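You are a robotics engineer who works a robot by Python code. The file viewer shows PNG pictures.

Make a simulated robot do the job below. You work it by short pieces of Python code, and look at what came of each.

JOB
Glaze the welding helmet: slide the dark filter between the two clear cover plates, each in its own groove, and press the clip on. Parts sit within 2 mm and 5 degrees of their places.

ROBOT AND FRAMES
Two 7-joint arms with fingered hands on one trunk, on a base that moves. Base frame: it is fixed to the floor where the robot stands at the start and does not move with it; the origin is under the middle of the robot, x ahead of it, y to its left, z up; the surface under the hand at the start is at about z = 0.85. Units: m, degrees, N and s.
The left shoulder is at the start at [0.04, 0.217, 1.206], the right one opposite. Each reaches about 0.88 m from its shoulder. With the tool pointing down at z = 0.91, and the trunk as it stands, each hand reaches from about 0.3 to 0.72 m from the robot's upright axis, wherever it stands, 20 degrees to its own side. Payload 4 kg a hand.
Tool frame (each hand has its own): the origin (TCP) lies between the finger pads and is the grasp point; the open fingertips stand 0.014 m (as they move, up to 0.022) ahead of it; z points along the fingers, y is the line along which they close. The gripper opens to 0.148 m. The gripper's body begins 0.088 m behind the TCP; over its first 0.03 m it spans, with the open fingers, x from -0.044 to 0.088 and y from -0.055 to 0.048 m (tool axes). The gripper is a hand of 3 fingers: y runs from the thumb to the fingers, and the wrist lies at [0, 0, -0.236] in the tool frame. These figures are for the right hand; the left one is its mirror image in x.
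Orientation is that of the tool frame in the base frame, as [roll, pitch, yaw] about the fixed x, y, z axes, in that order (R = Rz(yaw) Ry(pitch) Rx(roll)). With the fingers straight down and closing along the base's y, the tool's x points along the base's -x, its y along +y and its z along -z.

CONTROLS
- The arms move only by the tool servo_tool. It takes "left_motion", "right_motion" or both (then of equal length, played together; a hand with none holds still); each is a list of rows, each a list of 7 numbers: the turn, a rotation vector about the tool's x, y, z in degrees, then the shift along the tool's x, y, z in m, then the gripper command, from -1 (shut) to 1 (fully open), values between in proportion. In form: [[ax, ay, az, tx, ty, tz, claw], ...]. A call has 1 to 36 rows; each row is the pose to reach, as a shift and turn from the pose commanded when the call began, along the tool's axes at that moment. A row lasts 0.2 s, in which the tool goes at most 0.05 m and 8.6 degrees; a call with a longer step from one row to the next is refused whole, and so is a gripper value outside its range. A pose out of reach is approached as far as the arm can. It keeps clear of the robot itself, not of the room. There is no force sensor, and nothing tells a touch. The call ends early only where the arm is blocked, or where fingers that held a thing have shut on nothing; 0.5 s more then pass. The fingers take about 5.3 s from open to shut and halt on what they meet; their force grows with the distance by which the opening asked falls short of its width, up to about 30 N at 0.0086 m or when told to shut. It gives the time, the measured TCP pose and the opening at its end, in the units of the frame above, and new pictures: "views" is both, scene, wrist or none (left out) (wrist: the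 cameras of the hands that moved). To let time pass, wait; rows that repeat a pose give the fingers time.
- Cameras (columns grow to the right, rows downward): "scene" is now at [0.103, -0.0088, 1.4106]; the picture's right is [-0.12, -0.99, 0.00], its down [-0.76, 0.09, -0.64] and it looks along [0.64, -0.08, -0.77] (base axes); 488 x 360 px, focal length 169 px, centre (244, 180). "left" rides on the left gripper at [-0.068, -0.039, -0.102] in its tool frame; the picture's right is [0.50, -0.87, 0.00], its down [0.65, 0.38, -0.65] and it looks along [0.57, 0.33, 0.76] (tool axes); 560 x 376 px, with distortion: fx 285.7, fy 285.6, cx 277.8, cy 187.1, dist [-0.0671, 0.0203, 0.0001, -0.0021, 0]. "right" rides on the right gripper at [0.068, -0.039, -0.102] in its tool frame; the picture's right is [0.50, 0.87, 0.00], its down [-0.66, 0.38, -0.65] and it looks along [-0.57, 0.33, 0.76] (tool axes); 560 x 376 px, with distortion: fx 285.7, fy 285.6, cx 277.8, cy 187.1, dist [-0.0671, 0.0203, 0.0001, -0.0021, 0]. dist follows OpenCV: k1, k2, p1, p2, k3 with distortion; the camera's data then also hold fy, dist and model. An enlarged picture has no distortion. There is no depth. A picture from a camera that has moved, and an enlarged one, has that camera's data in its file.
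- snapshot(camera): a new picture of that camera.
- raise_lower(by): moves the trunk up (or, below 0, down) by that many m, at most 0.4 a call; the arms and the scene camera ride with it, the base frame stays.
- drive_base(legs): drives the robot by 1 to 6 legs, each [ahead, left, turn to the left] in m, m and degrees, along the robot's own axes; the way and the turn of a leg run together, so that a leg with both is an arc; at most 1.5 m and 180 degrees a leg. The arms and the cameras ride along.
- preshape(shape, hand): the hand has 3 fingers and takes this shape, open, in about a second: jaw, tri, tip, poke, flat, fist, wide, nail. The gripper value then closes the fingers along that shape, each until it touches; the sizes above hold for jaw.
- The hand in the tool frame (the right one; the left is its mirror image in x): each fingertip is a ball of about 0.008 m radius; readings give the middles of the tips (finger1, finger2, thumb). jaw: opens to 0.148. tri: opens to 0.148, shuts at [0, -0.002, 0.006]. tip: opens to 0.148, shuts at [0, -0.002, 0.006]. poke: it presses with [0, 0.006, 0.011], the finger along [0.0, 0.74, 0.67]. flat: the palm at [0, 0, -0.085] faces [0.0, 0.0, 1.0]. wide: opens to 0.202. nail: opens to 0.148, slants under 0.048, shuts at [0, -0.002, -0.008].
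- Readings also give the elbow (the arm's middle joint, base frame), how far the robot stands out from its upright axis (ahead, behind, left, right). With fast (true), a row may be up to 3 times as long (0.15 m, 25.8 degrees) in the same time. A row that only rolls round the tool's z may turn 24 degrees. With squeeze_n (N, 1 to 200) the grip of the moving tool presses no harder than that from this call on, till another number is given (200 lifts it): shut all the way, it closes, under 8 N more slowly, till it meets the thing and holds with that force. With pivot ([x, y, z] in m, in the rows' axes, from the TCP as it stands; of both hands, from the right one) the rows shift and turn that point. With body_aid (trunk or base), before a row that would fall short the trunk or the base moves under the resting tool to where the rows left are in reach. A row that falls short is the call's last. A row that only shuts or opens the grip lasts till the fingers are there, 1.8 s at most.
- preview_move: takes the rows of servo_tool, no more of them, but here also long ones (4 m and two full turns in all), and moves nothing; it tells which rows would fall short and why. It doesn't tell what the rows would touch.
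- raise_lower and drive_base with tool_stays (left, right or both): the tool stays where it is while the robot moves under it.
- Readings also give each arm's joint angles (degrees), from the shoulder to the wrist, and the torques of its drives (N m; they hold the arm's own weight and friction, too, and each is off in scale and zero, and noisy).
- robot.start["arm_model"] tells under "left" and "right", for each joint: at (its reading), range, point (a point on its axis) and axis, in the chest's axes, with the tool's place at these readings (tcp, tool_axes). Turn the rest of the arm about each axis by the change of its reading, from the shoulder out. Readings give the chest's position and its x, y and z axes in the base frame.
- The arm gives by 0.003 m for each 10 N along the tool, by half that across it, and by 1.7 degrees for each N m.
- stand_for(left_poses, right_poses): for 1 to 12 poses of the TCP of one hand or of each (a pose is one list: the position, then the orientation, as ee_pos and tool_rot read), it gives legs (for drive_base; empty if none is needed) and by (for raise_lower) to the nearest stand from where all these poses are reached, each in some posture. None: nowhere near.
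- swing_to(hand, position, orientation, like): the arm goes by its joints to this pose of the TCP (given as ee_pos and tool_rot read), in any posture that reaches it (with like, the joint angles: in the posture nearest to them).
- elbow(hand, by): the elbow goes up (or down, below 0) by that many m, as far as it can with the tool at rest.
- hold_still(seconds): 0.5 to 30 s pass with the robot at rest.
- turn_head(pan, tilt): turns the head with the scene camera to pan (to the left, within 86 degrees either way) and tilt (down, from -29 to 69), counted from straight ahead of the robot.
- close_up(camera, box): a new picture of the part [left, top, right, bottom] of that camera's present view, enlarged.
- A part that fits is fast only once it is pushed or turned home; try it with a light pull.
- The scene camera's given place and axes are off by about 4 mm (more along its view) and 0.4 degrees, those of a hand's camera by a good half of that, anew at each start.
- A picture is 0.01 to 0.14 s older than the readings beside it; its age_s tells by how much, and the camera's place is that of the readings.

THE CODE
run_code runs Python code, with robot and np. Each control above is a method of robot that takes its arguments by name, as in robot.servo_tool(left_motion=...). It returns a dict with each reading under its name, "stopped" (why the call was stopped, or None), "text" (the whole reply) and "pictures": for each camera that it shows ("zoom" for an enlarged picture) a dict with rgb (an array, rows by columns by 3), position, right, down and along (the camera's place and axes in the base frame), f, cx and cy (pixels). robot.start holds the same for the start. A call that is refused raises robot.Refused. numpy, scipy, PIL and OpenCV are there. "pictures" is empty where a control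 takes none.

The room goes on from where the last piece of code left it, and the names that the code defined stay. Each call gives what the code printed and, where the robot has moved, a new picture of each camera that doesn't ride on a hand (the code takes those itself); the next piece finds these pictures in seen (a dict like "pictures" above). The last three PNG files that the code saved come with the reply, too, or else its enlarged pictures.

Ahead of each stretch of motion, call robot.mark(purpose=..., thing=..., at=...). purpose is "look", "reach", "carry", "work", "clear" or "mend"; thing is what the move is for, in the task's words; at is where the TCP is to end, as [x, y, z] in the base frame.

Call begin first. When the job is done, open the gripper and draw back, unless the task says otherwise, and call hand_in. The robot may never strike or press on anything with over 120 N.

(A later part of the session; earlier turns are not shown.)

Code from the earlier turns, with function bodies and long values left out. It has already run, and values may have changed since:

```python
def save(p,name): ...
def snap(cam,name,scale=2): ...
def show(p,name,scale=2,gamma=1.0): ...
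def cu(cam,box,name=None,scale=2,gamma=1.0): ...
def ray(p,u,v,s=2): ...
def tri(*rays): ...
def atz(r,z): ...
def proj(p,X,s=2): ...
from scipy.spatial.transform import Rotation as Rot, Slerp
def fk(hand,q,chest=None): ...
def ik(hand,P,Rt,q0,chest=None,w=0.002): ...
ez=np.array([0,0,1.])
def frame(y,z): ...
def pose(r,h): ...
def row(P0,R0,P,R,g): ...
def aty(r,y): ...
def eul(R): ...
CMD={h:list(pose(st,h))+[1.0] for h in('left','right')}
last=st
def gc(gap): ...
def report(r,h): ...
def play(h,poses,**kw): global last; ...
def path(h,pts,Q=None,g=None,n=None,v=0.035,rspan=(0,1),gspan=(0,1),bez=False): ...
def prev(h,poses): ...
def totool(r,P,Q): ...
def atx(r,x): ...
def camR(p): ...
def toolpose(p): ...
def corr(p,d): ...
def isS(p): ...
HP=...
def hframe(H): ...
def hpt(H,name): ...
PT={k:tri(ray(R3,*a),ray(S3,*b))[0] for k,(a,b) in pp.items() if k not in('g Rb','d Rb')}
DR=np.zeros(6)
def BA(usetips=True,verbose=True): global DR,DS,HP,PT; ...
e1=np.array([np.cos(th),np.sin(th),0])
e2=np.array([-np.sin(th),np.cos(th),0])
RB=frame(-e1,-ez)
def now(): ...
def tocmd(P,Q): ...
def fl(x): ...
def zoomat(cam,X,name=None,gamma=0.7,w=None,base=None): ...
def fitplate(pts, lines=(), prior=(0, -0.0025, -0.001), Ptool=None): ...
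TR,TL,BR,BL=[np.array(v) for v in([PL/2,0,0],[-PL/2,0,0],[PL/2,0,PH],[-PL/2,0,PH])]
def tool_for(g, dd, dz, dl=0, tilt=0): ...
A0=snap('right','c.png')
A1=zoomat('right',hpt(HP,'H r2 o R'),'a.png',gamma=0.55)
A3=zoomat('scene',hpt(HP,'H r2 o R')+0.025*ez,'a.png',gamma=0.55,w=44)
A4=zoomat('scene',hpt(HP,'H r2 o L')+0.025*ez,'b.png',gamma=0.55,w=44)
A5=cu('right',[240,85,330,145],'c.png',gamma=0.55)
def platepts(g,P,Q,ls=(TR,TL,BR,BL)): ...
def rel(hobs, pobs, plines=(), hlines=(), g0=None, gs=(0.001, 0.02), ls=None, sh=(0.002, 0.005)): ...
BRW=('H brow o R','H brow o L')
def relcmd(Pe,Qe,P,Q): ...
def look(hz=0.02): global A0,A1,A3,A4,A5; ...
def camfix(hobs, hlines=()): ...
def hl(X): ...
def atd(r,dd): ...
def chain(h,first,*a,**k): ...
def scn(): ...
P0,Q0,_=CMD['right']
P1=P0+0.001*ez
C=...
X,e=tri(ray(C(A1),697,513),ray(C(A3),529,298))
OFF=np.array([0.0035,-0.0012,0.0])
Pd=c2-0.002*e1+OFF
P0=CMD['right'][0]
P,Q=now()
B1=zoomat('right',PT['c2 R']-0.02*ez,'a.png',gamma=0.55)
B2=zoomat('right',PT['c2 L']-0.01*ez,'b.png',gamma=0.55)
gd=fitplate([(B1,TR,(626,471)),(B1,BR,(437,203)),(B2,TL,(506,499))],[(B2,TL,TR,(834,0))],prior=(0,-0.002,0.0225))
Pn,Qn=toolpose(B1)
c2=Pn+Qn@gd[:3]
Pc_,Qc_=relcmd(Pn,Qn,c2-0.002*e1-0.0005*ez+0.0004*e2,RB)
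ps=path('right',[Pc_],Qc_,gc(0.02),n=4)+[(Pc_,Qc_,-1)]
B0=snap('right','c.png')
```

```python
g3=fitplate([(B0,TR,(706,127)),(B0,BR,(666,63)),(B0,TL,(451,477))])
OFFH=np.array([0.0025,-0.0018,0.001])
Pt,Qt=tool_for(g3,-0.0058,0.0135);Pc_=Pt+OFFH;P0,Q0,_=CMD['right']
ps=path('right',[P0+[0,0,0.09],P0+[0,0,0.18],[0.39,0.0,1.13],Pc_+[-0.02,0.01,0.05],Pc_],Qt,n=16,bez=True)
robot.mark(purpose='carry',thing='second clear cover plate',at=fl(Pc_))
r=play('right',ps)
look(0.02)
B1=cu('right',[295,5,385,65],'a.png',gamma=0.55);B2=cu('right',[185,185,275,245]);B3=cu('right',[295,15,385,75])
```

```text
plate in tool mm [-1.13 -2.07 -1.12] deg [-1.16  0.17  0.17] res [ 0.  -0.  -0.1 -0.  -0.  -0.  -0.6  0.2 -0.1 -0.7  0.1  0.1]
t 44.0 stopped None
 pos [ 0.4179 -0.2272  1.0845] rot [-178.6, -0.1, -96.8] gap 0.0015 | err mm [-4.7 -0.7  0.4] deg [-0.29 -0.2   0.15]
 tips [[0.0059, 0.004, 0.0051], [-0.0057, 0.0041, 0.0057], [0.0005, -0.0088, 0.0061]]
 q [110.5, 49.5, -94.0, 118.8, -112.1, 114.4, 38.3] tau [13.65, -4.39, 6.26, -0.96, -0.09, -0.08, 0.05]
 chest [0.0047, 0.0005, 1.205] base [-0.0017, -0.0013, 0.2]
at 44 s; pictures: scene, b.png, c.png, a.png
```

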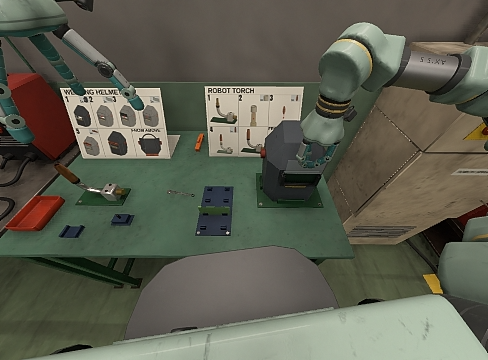

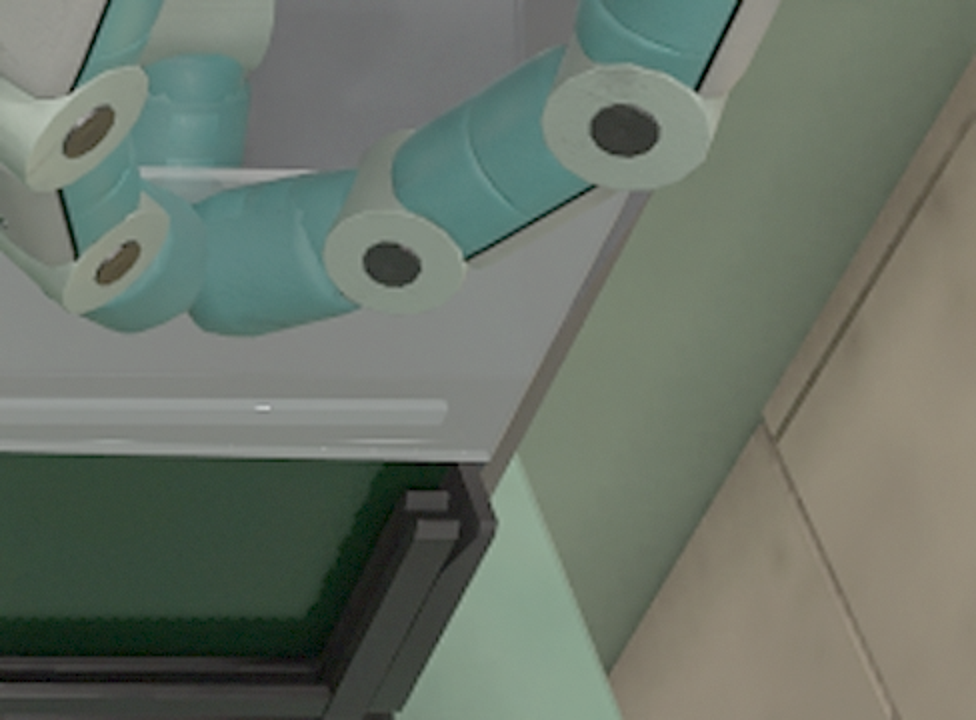

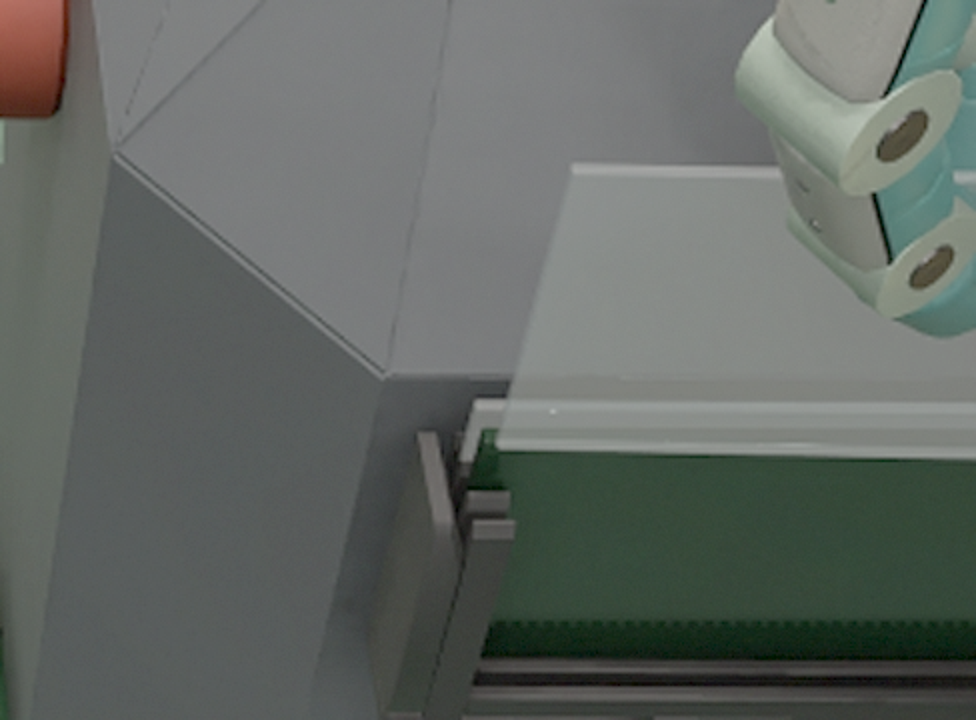

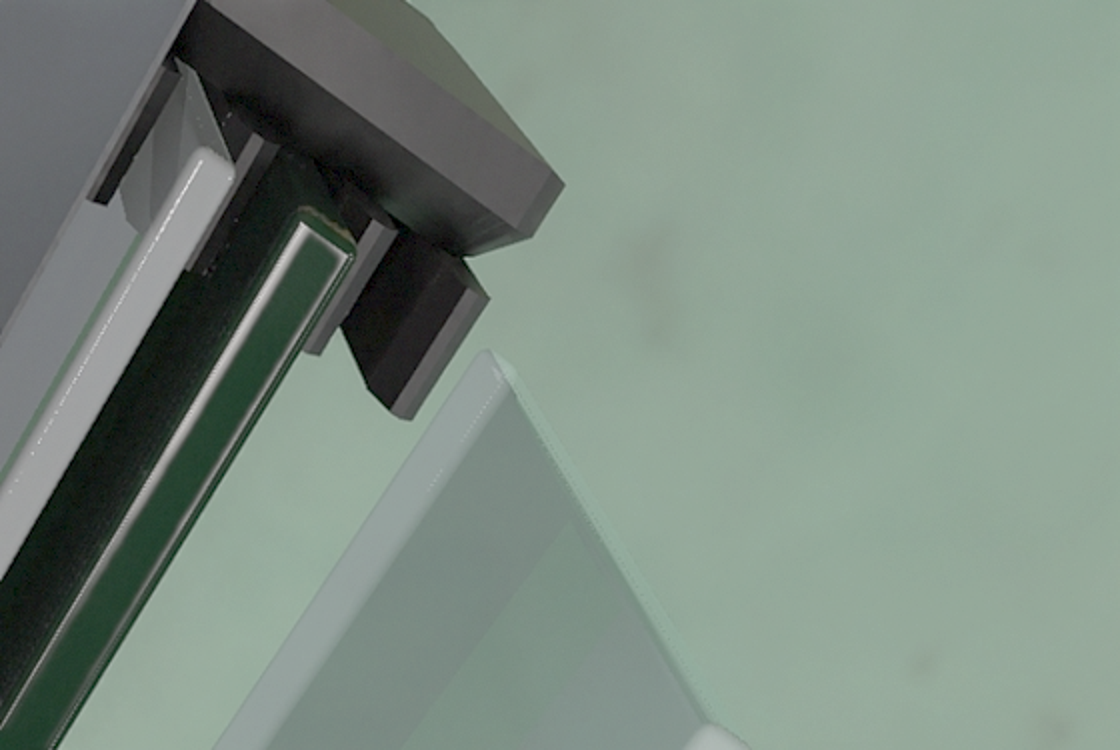

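```python
show(B2,'a.png',gamma=0.55);show(B3,'b.png',gamma=0.55);show(A5,'c.png',gamma=0.55)
```

```text
at 44 s; pictures: a.png, b.png, c.png
```

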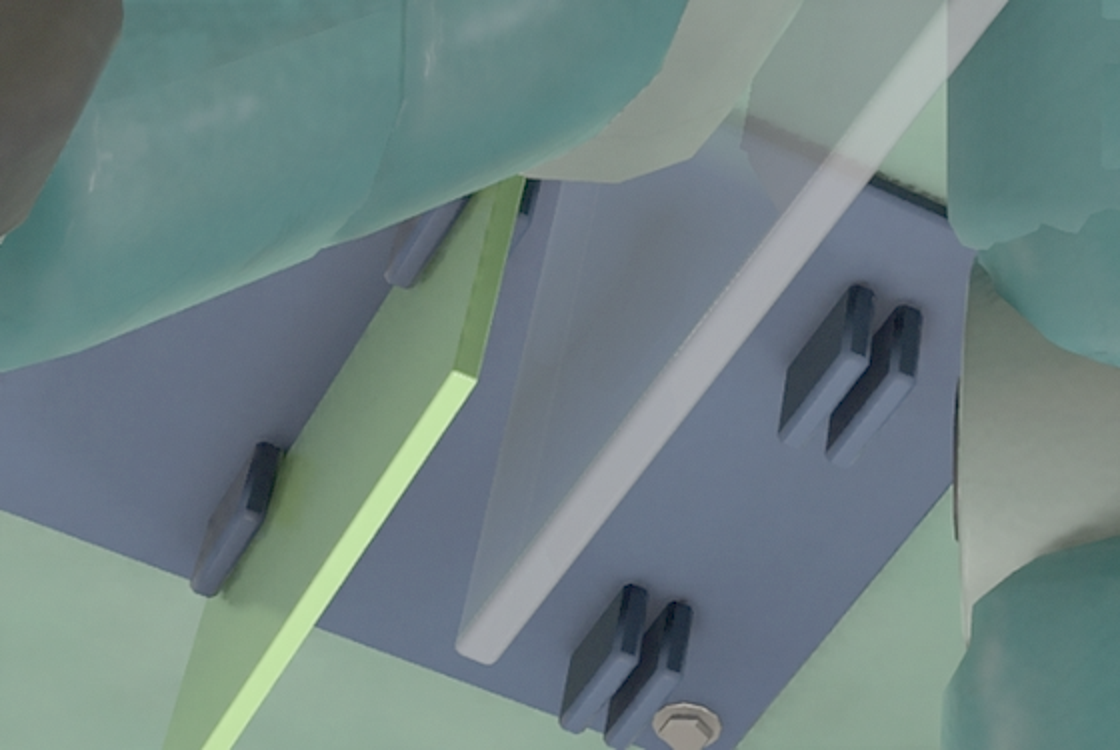

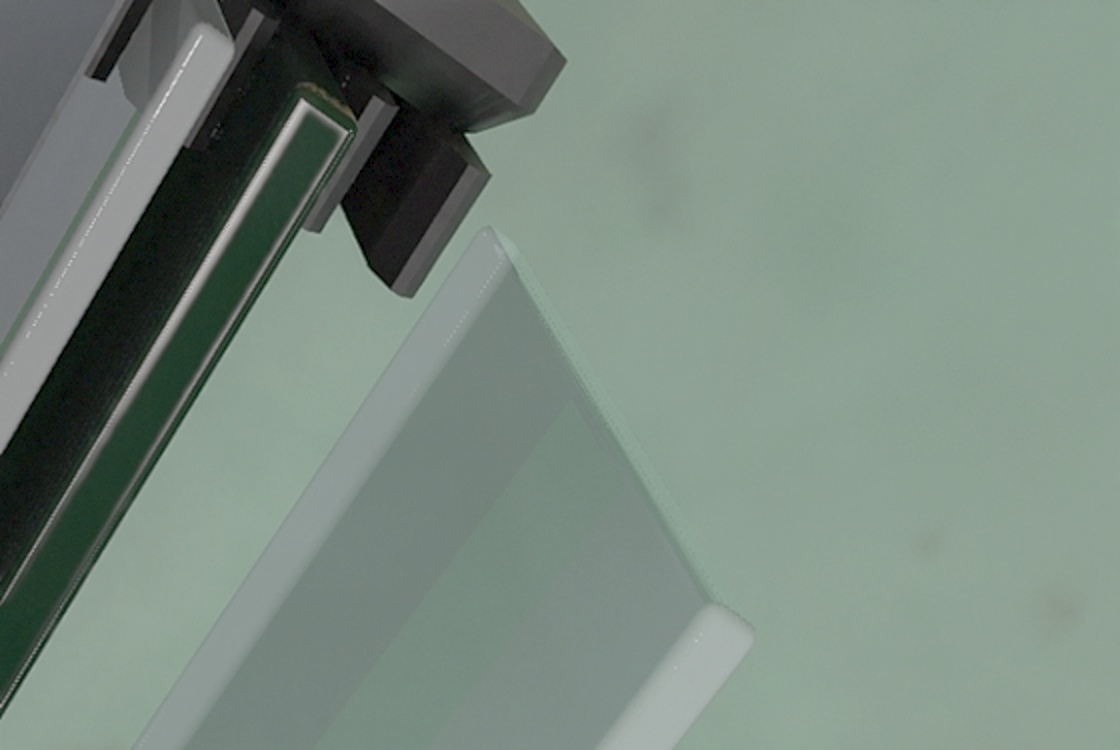

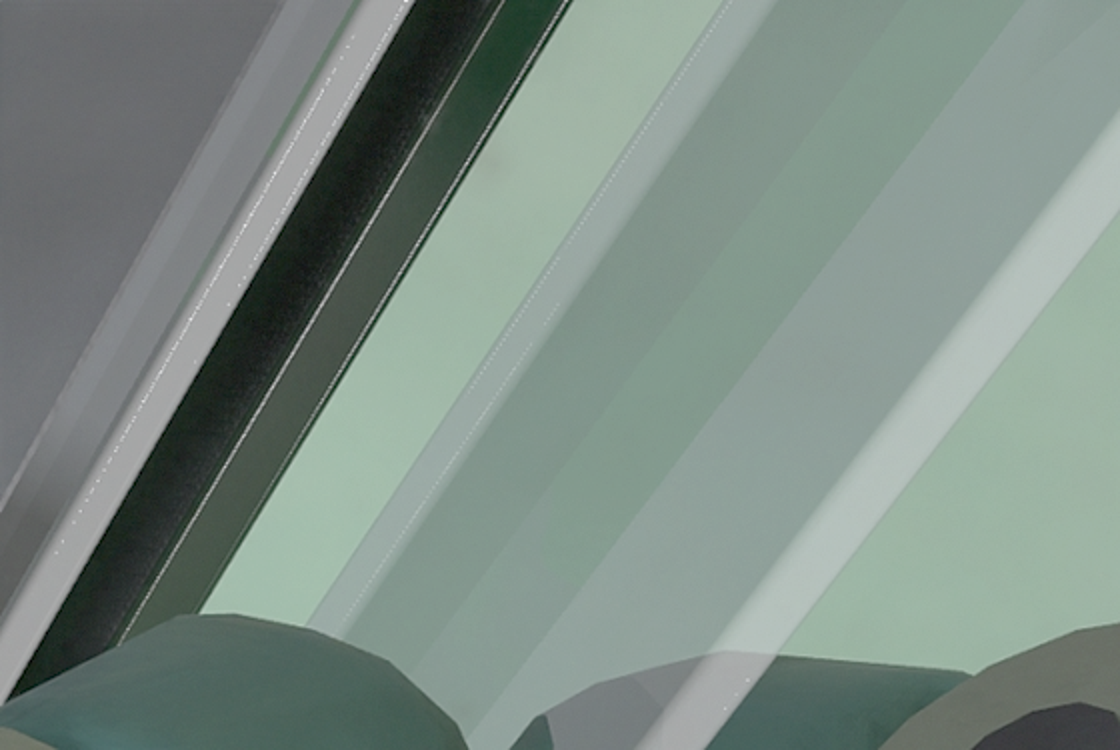

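```python
def scn(): return [(A3,'H r0 o R',(459,521)),(A3,'H r0 i R',(417,521)),(A3,'H r1 o R',(448,493)),(A4,'H r0 o L',(473,521)),(A4,'H r0 i L',(515,521)),(A4,'H r1 o L',(467,493))]
Pe,Qe,g3=rel([(B1,'H r0 o R',(481,293)),(B1,'H r0 i R',(402,417)),(B1,'H r1 o R',(387,225)),(B1,'H r1 i R',(310,352)),(B1,'H r2 o R',(267,140)),(B1,'H wf i R',(523,232)),(B1,'H wf o R',(558,177))]+scn(),
 [(B3,TR,(732,615)),(B2,TL,(474,658)),(B1,BR,(500,362)),(A3,BR,(486,458)),(A4,BL,(497,445)),(A4,TL,(572,168))],
 [(A5,BR,BL,(748,0)),(A5,BR,BL,(328,632)),(A5,TR,TL,(668,750))],[(B1,*BRW,(200,0)),(B1,*BRW,(0,348)),(A5,*BRW,(281,0)),(A5,*BRW,(0,513))],g0=g3)
```

```text
res [-0.   0.5 -0.2  0.6 -0.5 -0.  -0.9  0.   0.1 -0.5  0.7 -0.3  0.7 -0.3  0.   0.3  0.2  0.1  0.3  0.  -0.3  0.  -0.5  0.2  0.1 -0.2  0.3  0.2  0.3 -0.2 -0.2
  0.3 -0.6 -0.9  0.1  0.8  0.7 -0.3  0.7 -0.6 -0.5 -1.3  0.3  1.4 -0.5  1.9  0.6 -0.8 -0.2 -0.3  0.3  0.2  0.  -0.1 -0.1 -0.2 -0.3  0.2 -0.3 -0.2 -0.6 -0.2
  1.1 -0.4]
tool [ 0.4194 -0.2248  1.0819] [-178.7227   -0.1253  -96.6778] g [-0.92 -2.39 -1.31] [-1.87 -0.05  1.48]
corners TR TL BR BL in helmet (depth,left,up) mm
 [[ -7.1  -53.82  63.52]
 [ -5.18  53.16  63.39]
 [ -7.62 -53.87  12.52]
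 [ -5.7   53.11  12.4 ]]
at 44 s; pictures: none, as the robot has not moved
```

```python
Pt,Qt=tool_for(g3,-0.0057,0.002);Pc_,Qc_=relcmd(Pe,Qe,Pt,Qt)
Qc_=Rot.from_euler('z',-0.25,degrees=True).as_matrix()@Qc_
robot.mark(purpose='carry',thing='second clear cover plate',at=fl(Pc_))
r=play('right',path('right',[Pc_+[0,0,0.008],Pc_],Qc_,n=4,bez=True))
look(0.02)
B1=cu('right',[295,5,385,65],'a.png',gamma=0.55);B2=cu('right',[185,185,275,245]);B3=cu('right',[295,15,385,75])
```

```text
t 45.1 stopped None
 pos [ 0.422  -0.2252  1.0758] rot [-178.0, 0.4, -96.3] gap 0.0015 | err mm [-1.1  1.1  2.1] deg [ 0.15 -0.27 -0.13]
 tips [[0.0059, 0.004, 0.0051], [-0.0057, 0.0041, 0.0057], [0.0005, -0.0088, 0.0061]]
 q [109.2, 49.7, -93.9, 119.7, -113.0, 112.9, 39.1] tau [13.89, -3.94, 5.66, -0.76, -0.14, -0.1, 0.04]
 chest [0.0047, 0.0004, 1.205] base [-0.0017, -0.0013, 0.2]
at 45 s; pictures: scene, b.png, c.png, a.png
```

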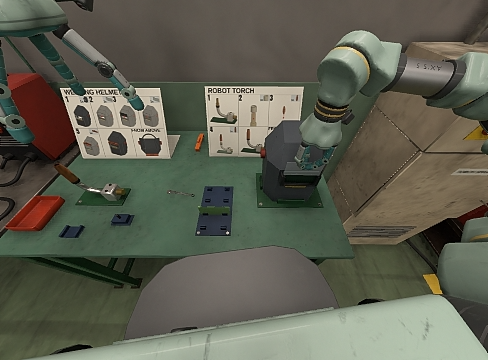

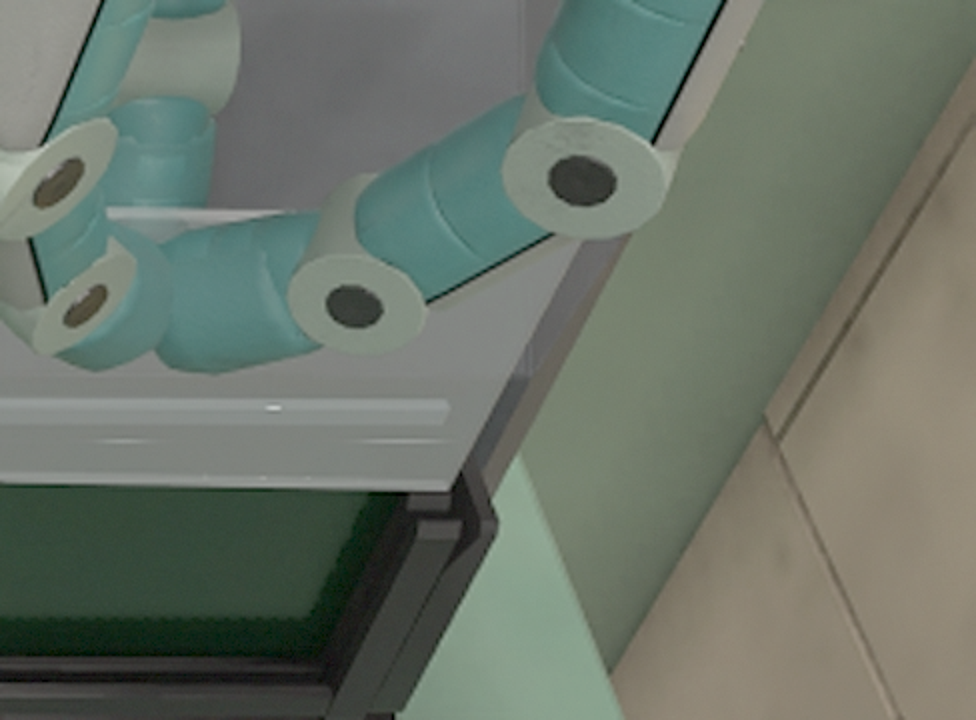

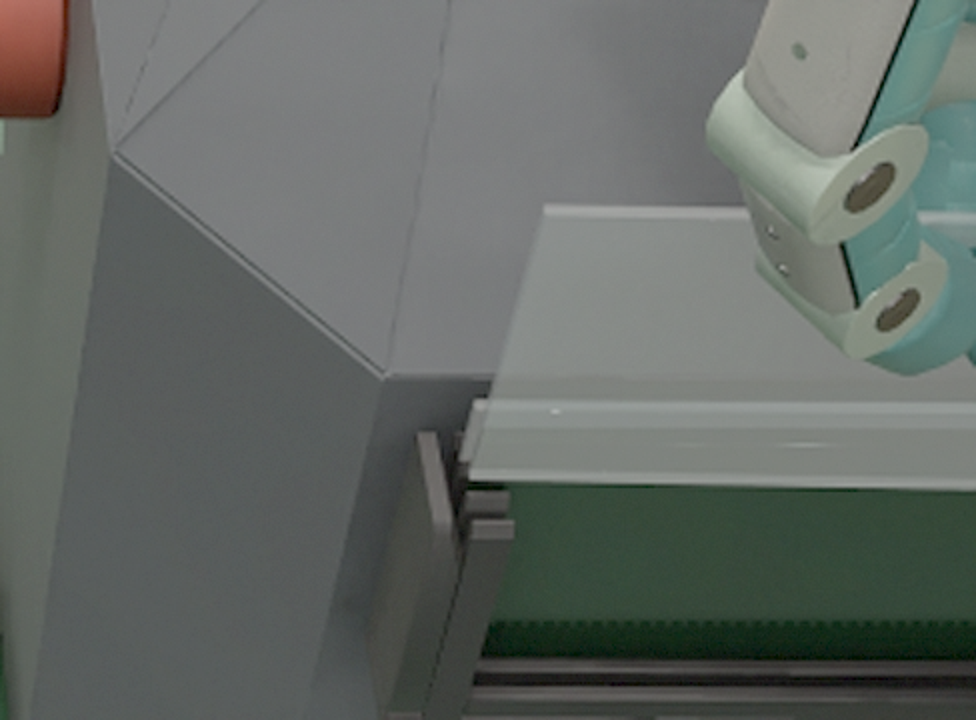

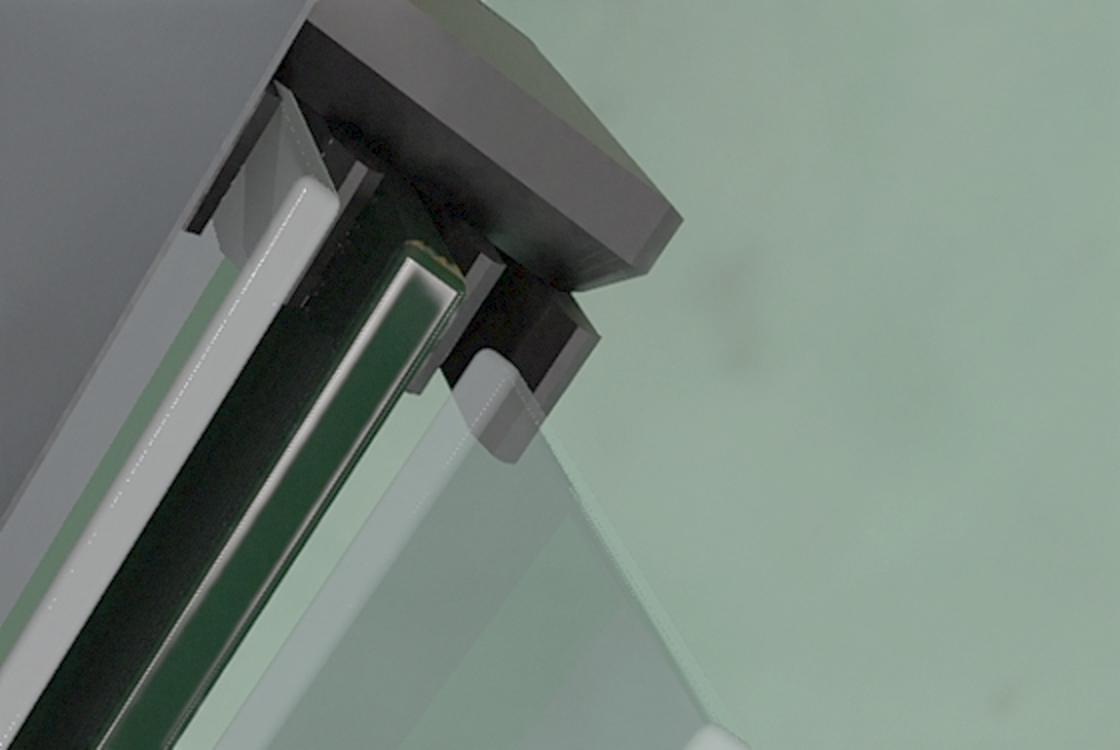

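```python
def scn(): return [(A3,'H r0 o R',(461,521)),(A3,'H r0 i R',(419,521)),(A3,'H r1 o R',(450,493)),(A4,'H r0 o L',(472,521)),(A4,'H r0 i L',(514,521)),(A4,'H r1 o L',(466,493))]
Pe,Qe,g3=rel([(B1,'H r0 o R',(592,333)),(B1,'H r0 i R',(506,461)),(B1,'H r1 o R',(494,261)),(B1,'H r1 i R',(411,392)),(B1,'H r2 o R',(372,170)),(B1,'H wf i R',(639,270)),(B1,'H wf o R',(677,212))]+scn(),
 [(B3,TR,(732,615)),(B2,TL,(474,658)),(B1,BR,(500,361)),(A3,BR,(449,487)),(A4,BL,(469,476)),(A4,TL,(544,210))],
 [(A5,BR,BL,(748,0)),(A5,BR,BL,(328,632)),(A5,TR,TL,(668,750))],[(B1,*BRW,(320,0)),(B1,*BRW,(0,532))],g0=g3)
```

```text
res [ 0.1  0.5 -0.2  0.9 -0.2 -0.2 -1.1  0.2 -0.4 -0.5  0.5 -0.5  0.6 -0.1  0.3  0.4  0.4  0.3  0.6  0.1 -0.2  0.1 -0.3  0.3  0.2 -0.2  0.4  0.2  0.3 -0.3  0.3
 -0.1 -2.  -1.2  0.5  0.8  0.4 -0.6  0.7 -0.6 -0.5 -1.   0.9  0.8  0.8 -0.7 -0.4 -0.4  0.   0.4 -0.1  0.4 -0.2 -0.2 -0.3  0.  -0.  -0.1 -0.   0.1 -0.  -0.5]
tool [ 0.4213 -0.2235  1.0731] [-177.9791    0.1816  -96.2359] g [-0.9  -2.43 -1.4 ] [-1.89  0.04  1.45]
corners TR TL BR BL in helmet (depth,left,up) mm
 [[ -4.97 -52.27  54.63]
 [ -3.91  54.72  54.95]
 [ -4.86 -52.12   3.63]
 [ -3.8   54.87   3.95]]
at 45 s; pictures: none, as the robot has not moved
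```

```python
Pt,Qt=tool_for(g3,-0.0056,0.0005,0.0002);Pc_,Qc_=relcmd(Pe,Qe,Pt,Qt)
robot.mark(purpose='carry',thing='second clear cover plate',at=fl(Pc_))
r=play('right',path('right',[Pc_+[0,0,0.002],Pc_],Qc_,n=2,bez=True))
look(0.02)
B1=cu('right',[295,5,385,65],'a.png',gamma=0.55);B2=cu('right',[185,185,275,245]);B3=cu('right',[295,15,385,75])
```

```text
t 45.8 stopped None
 pos [ 0.4194 -0.2269  1.072 ] rot [-178.2, 0.3, -95.8] gap 0.0015 | err mm [-2.4  0.3  1.6] deg [ 0.23 -0.2  -0.2 ]
 tips [[0.0059, 0.004, 0.0051], [-0.0057, 0.0041, 0.0057], [0.0005, -0.0088, 0.0061]]
 q [108.9, 50.0, -94.0, 120.1, -113.2, 112.6, 38.9] tau [13.74, -2.87, 5.99, -0.6, -0.15, -0.11, 0.02]
 chest [0.0047, 0.0005, 1.205] base [-0.0017, -0.0013, 0.2]
at 46 s; pictures: scene, b.png, c.png, a.png
```

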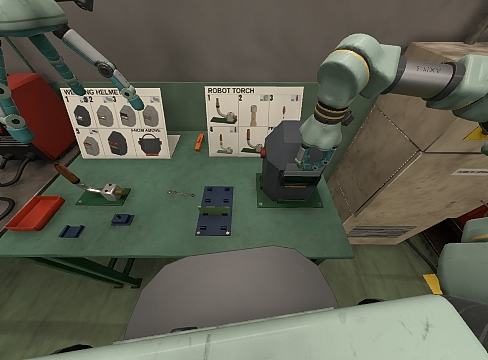

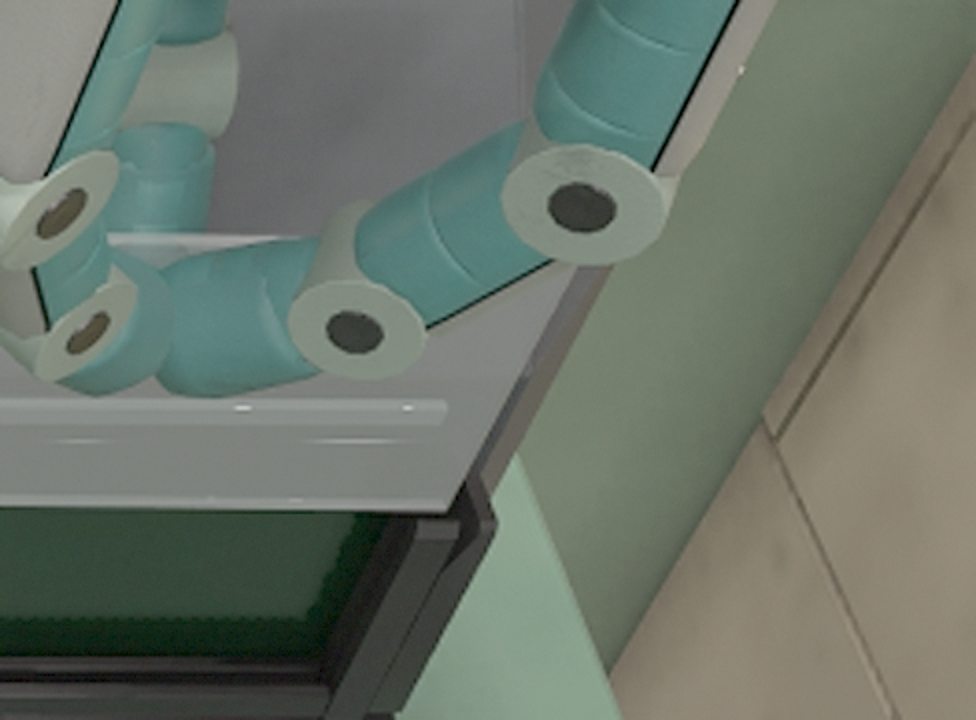

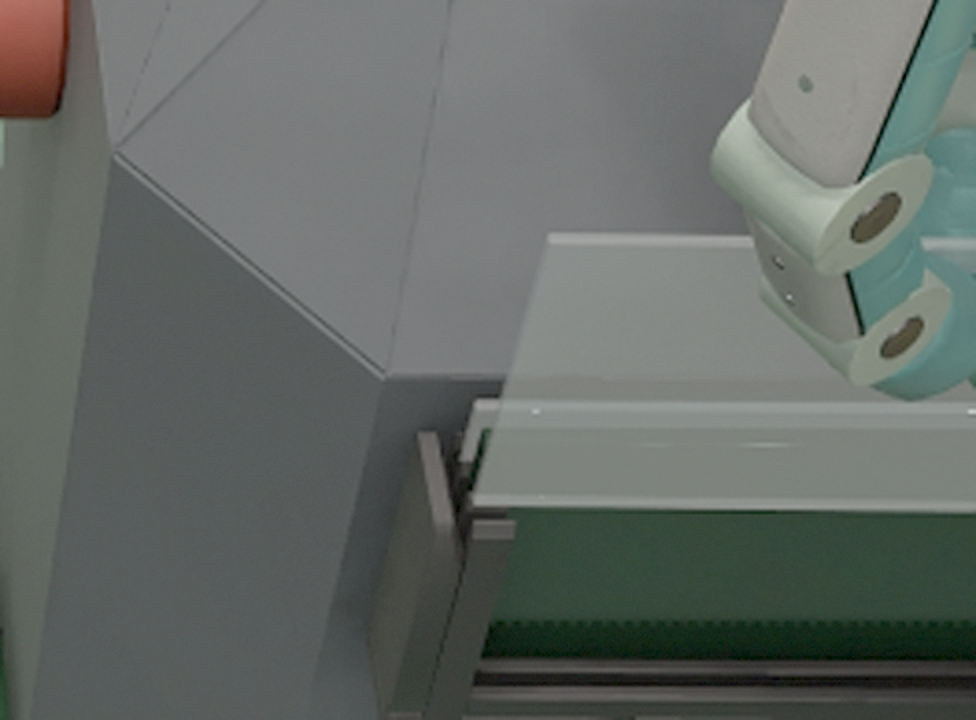

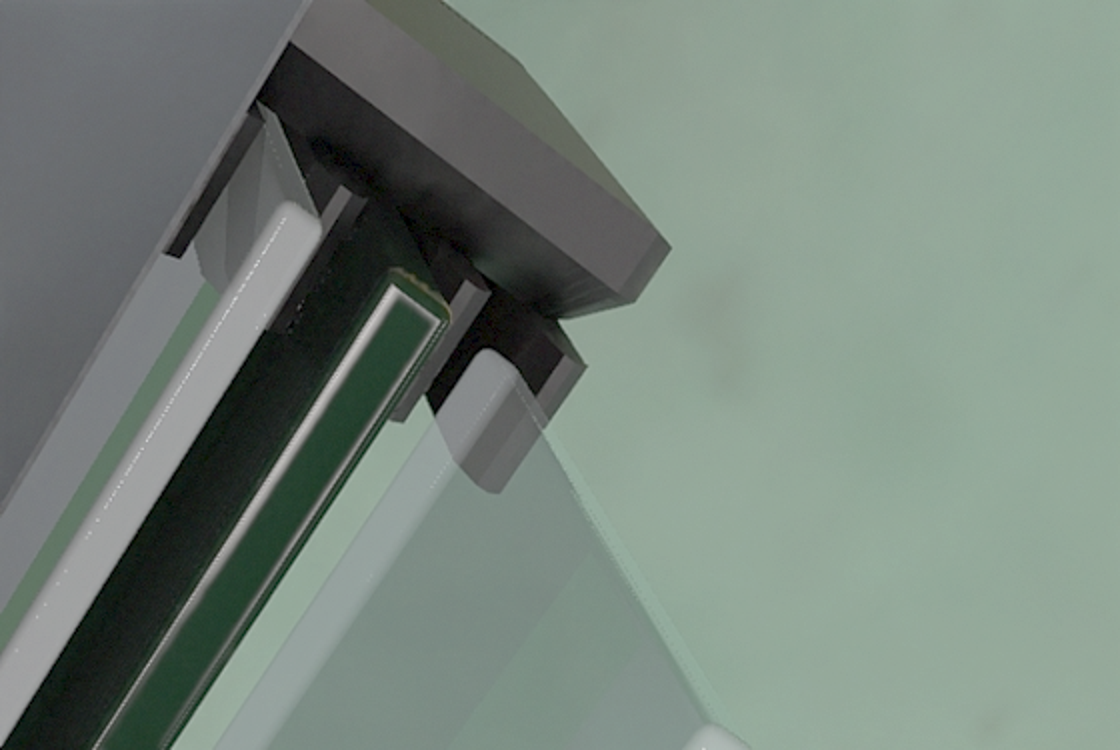

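```python
def scn(): return [(A3,'H r0 o R',(459,521)),(A3,'H r0 i R',(417,521)),(A4,'H r0 o L',(472,521)),(A4,'H r0 i L',(514,521))]
Pe,Qe,g3=rel([(B1,'H r0 o R',(577,361)),(B1,'H r0 i R',(490,492)),(B1,'H r1 o R',(479,287)),(B1,'H r1 i R',(396,421)),(B1,'H r2 o R',(354,193)),(B1,'H wf i R',(624,298)),(B1,'H wf o R',(664,239))]+scn(),
 [(B3,TR,(732,615)),(B2,TL,(474,658)),(B1,BR,(501,361)),(A3,BR,(445,508)),(A4,BL,(472,501)),(A4,TL,(548,238))],
 [(A5,BR,BL,(748,0)),(A5,BR,BL,(328,632)),(A5,TR,TL,(668,750))],[(B1,*BRW,(315,0)),(B1,*BRW,(0,515))],g0=g3)
cb=hl(platepts(g3,Pe,Qe))
if np.abs(cb[2:,0]+5.65).max()<0.8 and abs(cb[2:,1].mean())<1:
    Pc_=CMD['right'][0]+ez*(26.5-cb[:2,2].mean())/1000+e1*(-5.65-cb[:,0].mean())/1000-e2*cb[:,1].mean()/1000
    robot.mark(purpose='work',thing='second clear cover plate, into the front groove',at=fl(Pc_))
    r=play('right',path('right',[Pc_],n=7))
    look(0.0)
```

```text
res [ 0.3  0.7 -0.3  0.3 -0.4  0.  -2.  -0.2 -0.2 -0.1  1.1 -0.5  0.9  0.   0.4  0.5  0.5  0.3 -0.  -0.  -0.2  0.2  0.5  0.2  0.3 -0.3 -0.1  0.  -1.5 -1.   0.7
  0.9  0.2 -0.7  0.8 -0.5 -0.5 -1.1  1.   0.7  0.3 -0.8 -0.4 -0.4  0.1  0.4 -0.1  0.4 -0.2 -0.2 -0.4  0.   0.   0.  -0.  -0.   0.  -0.5]
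tool [ 0.4201 -0.2242  1.0696] [-178.0437    0.2024  -95.8092] g [-0.9  -2.42 -1.39] [-1.89  0.02  1.46]
corners TR TL BR BL in helmet (depth,left,up) mm
 [[ -5.62 -53.14  51.07]
 [ -5.35  53.86  51.45]
 [ -5.57 -52.95   0.07]
 [ -5.3   54.05   0.45]]
t 47.5 stopped None
 pos [ 0.4193 -0.2259  1.047 ] rot [-178.2, 0.2, -95.7] gap 0.0015 | err mm [-2.3  1.8  1.4] deg [ 0.13 -0.19 -0.1 ]
 tips [[0.0046, 0.0038, 0.0046], [-0.006, 0.0027, 0.0053], [0.0005, -0.0088, 0.0061]]
 q [105.7, 50.5, -94.7, 121.4, -115.2, 110.0, 40.8] tau [13.76, -1.97, 5.93, -0.51, -0.14, -0.1, 0.06]
 chest [0.0047, 0.0004, 1.205] base [-0.0017, -0.0013, 0.2]
at 47 s; pictures: scene, a.png, b.png, c.png
```

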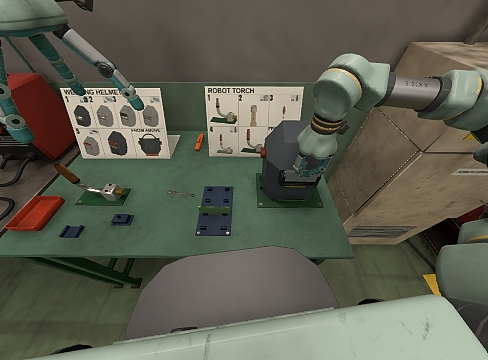

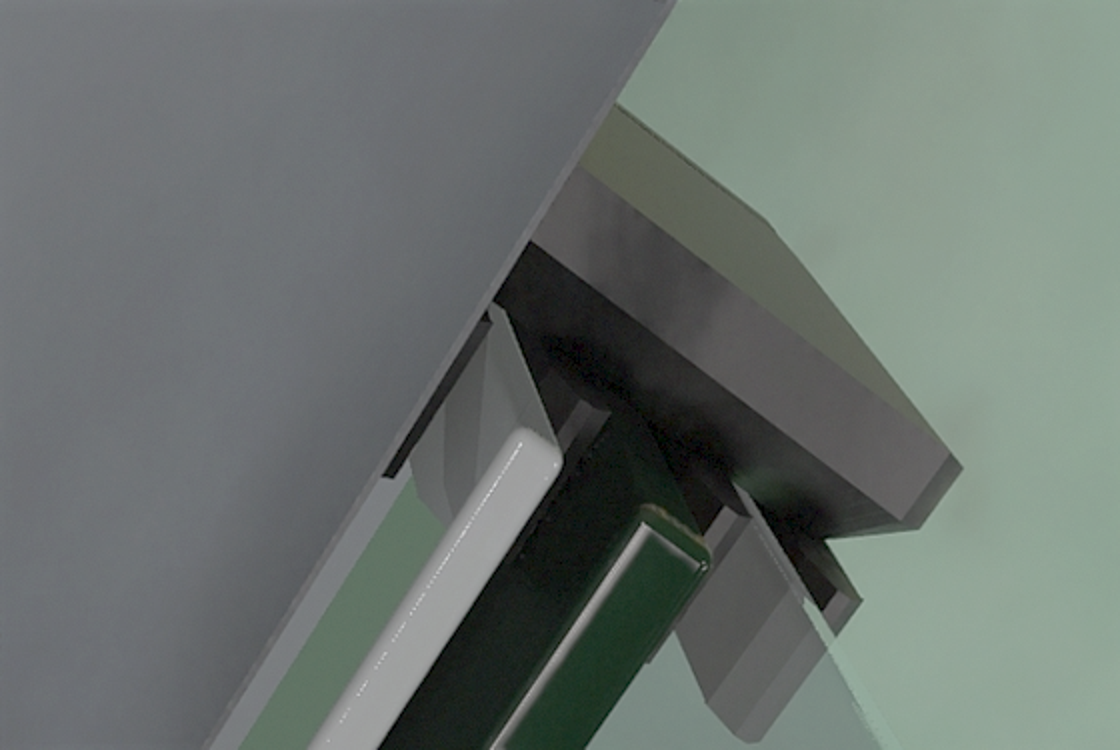

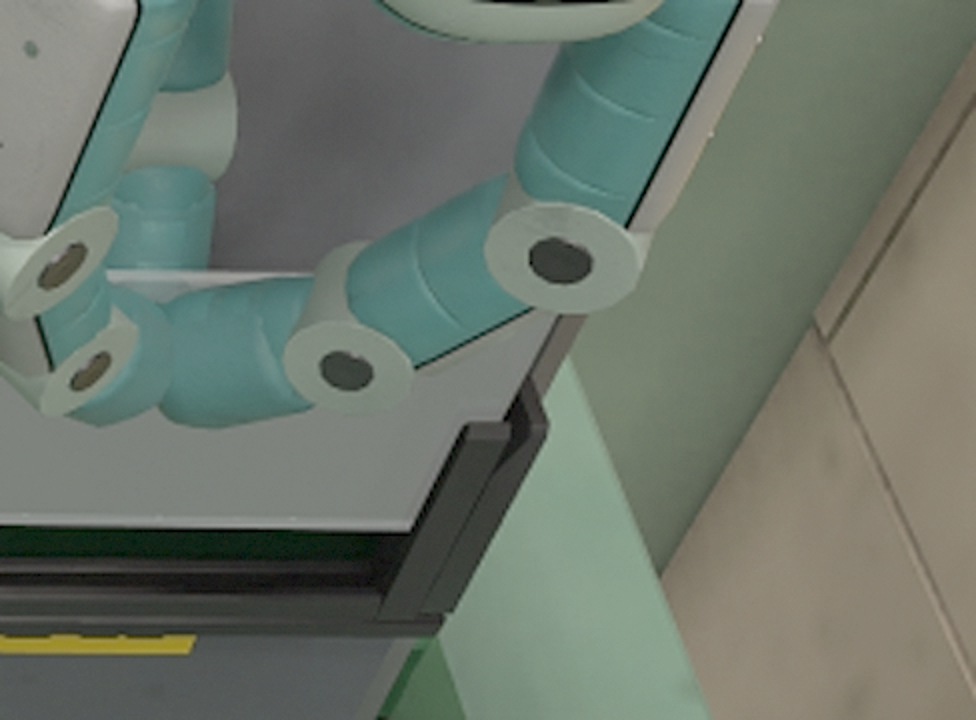

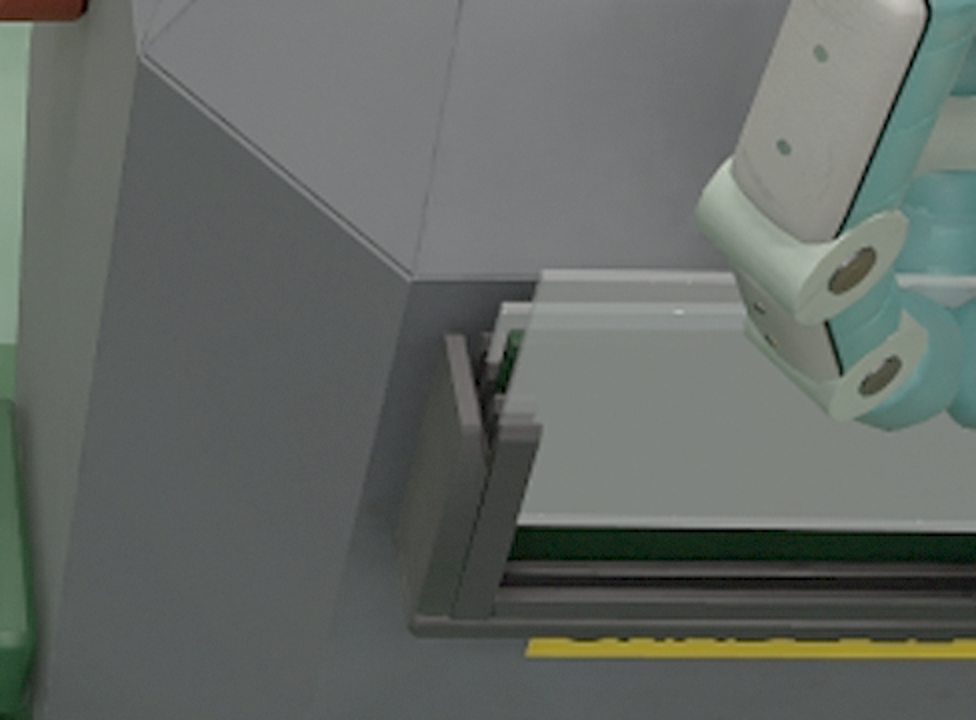

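```python
P0,Q0,_=CMD['right'];P1=P0+0.001*ez
robot.mark(purpose='clear',thing='second clear cover plate',at=fl(P1))
r=play('right',[(P0,Q0,gc(0.007)),(P1,Q0,gc(0.015)),(P1,Q0,gc(0.015))])
look(-0.008)
```

```text
t 48.9 stopped None
 pos [ 0.4193 -0.2259  1.0472] rot [-178.2, 0.3, -95.8] gap 0.0147 | err mm [-2.3  1.8  0.6] deg [ 0.23 -0.2  -0.2 ]
 tips [[0.0123, 0.0078, 0.0067], [-0.0126, 0.0079, 0.0056], [-0.0003, -0.0152, 0.0058]]
 q [105.7, 50.5, -94.7, 121.4, -115.2, 110.0, 40.8] tau [14.57, -2.93, 5.98, -0.52, -0.11, -0.03, 0.01]
 chest [0.0046, 0.0005, 1.205] base [-0.0017, -0.0013, 0.2]
at 49 s; pictures: scene, a.png, b.png, c.png
```

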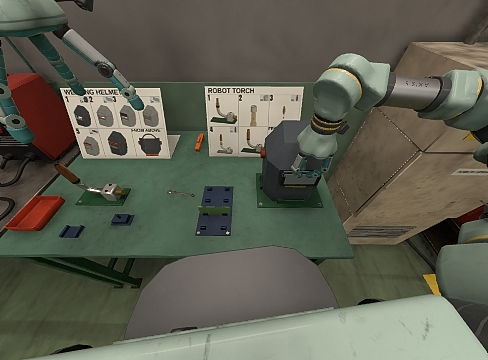

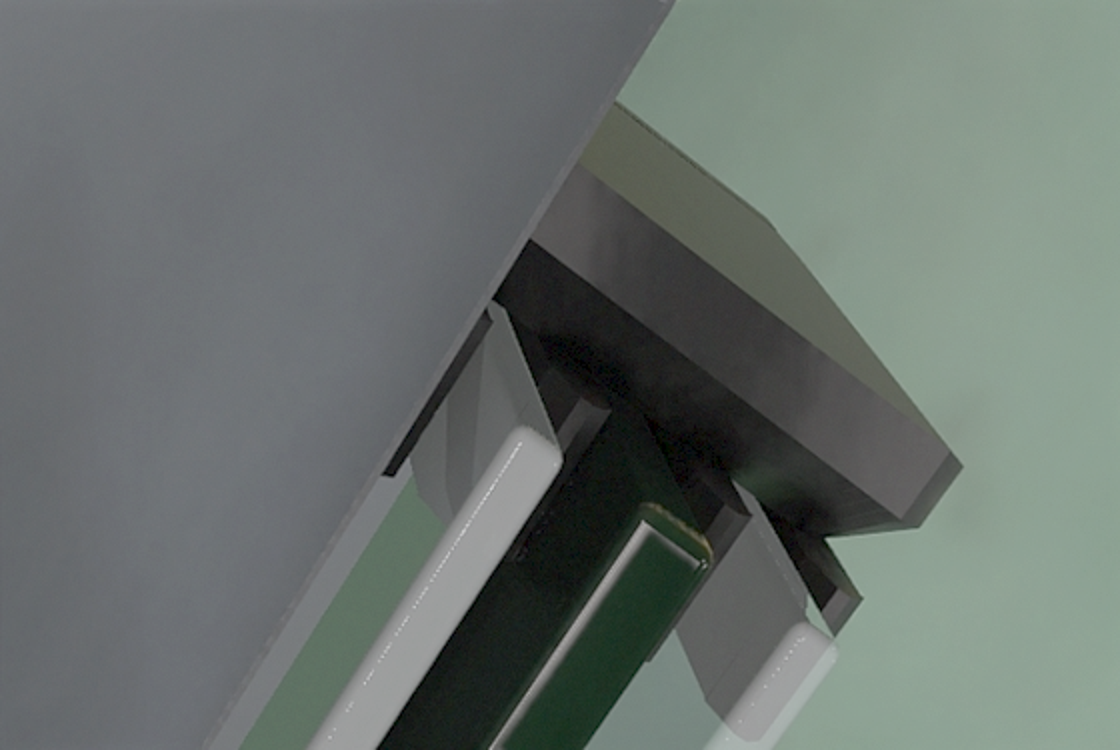

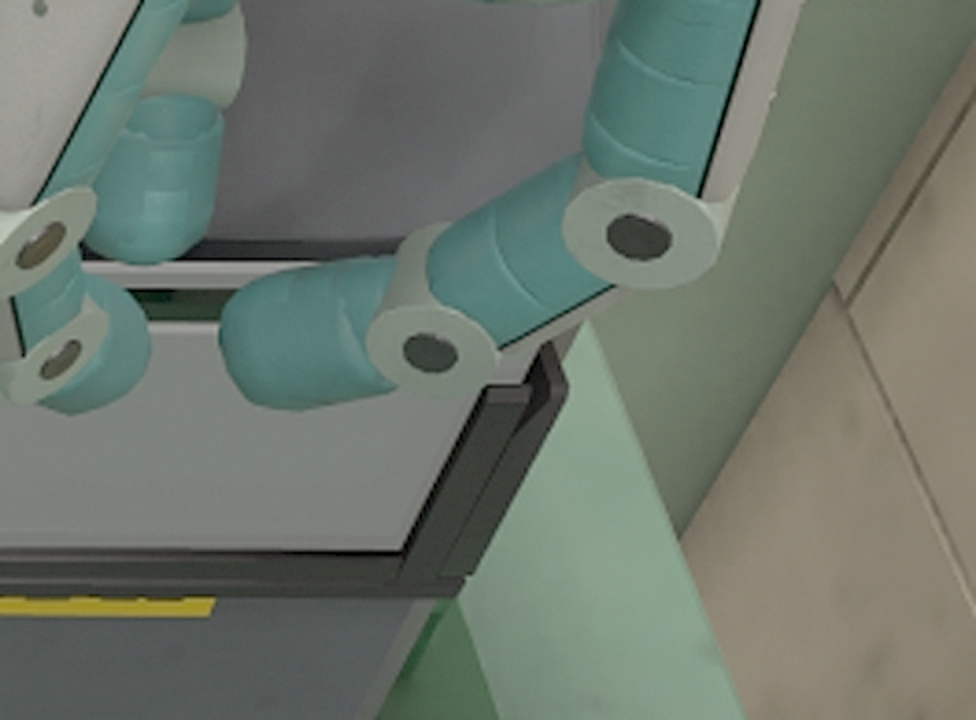

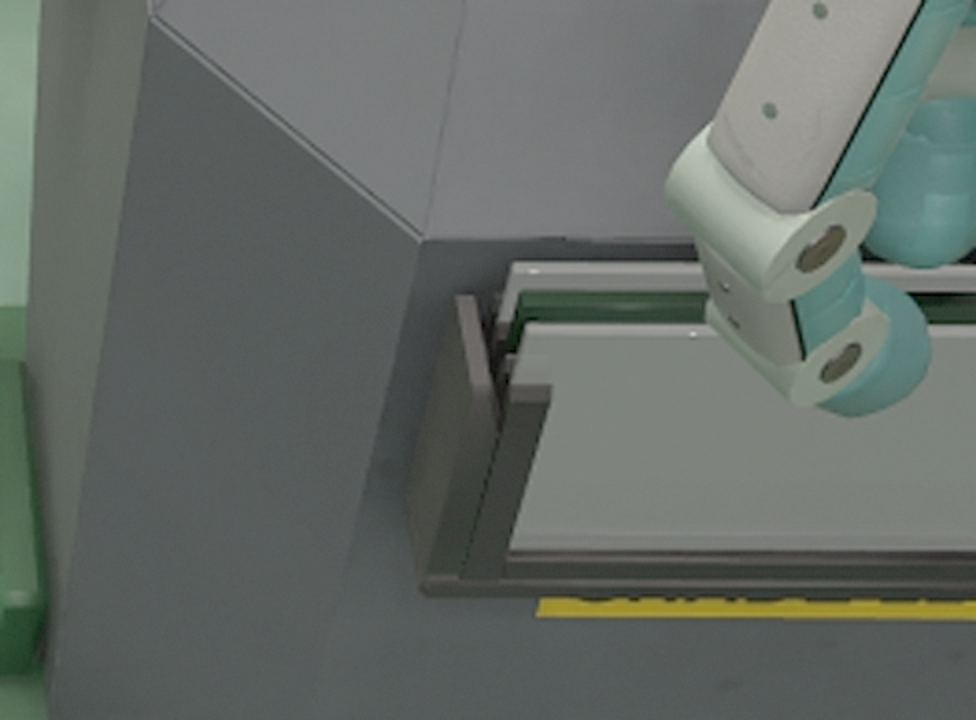

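```python
C=camfix([(A1,'H r0 o R',(851,594)),(A1,'H r0 i R',(745,740)),(A1,'H r1 o R',(738,511)),(A1,'H r2 o R',(597,404)),(A1,'H wf i R',(908,523)),(A1,'H wf o R',(955,456)),(A3,'H r0 o R',(530,386)),(A3,'H r0 i R',(488,386)),(A4,'H r0 o L',(511,386)),(A4,'H r0 i L',(552,386))],[(A1,*BRW,(677,0)),(A1,*BRW,(208,750))])
print(hl(atd(ray(C(A1),823,633),-0.0056)),hl(atd(ray(C(A4),526,328),-0.0056)),hl(atd(ray(C(A3),180,326),-0.0056)),hl(atz(ray(C(A1),823,633),HP['z']+0.0085)))
show(A0,'a.png',gamma=0.7)
K1=cu('scene',[184,130,216,154],'b.png',gamma=0.8)
K2=cu('scene',[100,200,380,360],'c.png',gamma=0.7)
print(last['stands out'])
```

```text
camfix res [-0.1  0.5  0.4 -0.1 -0.5 -0.3 -1.  -0.3  0.3 -0.5  0.2  0.3 -0.1  0.1  0.1  0.  -0.2 -0.1  0.2 -0.   0.3  0.4 -0.6 -0.5 -0.1  0.3 -0.2 -0.5  0.  -0.1 -0.
  0.1  0.   0.2]
[ -5.6  -54.06   9.12] [-5.6  53.69  8.84] [-5.6  -4.94  9.  ] [ -5.78 -54.     8.5 ]
[0.494, 0.276, 0.5, 0.546]
at 49 s; pictures: a.png, b.png, c.png
```

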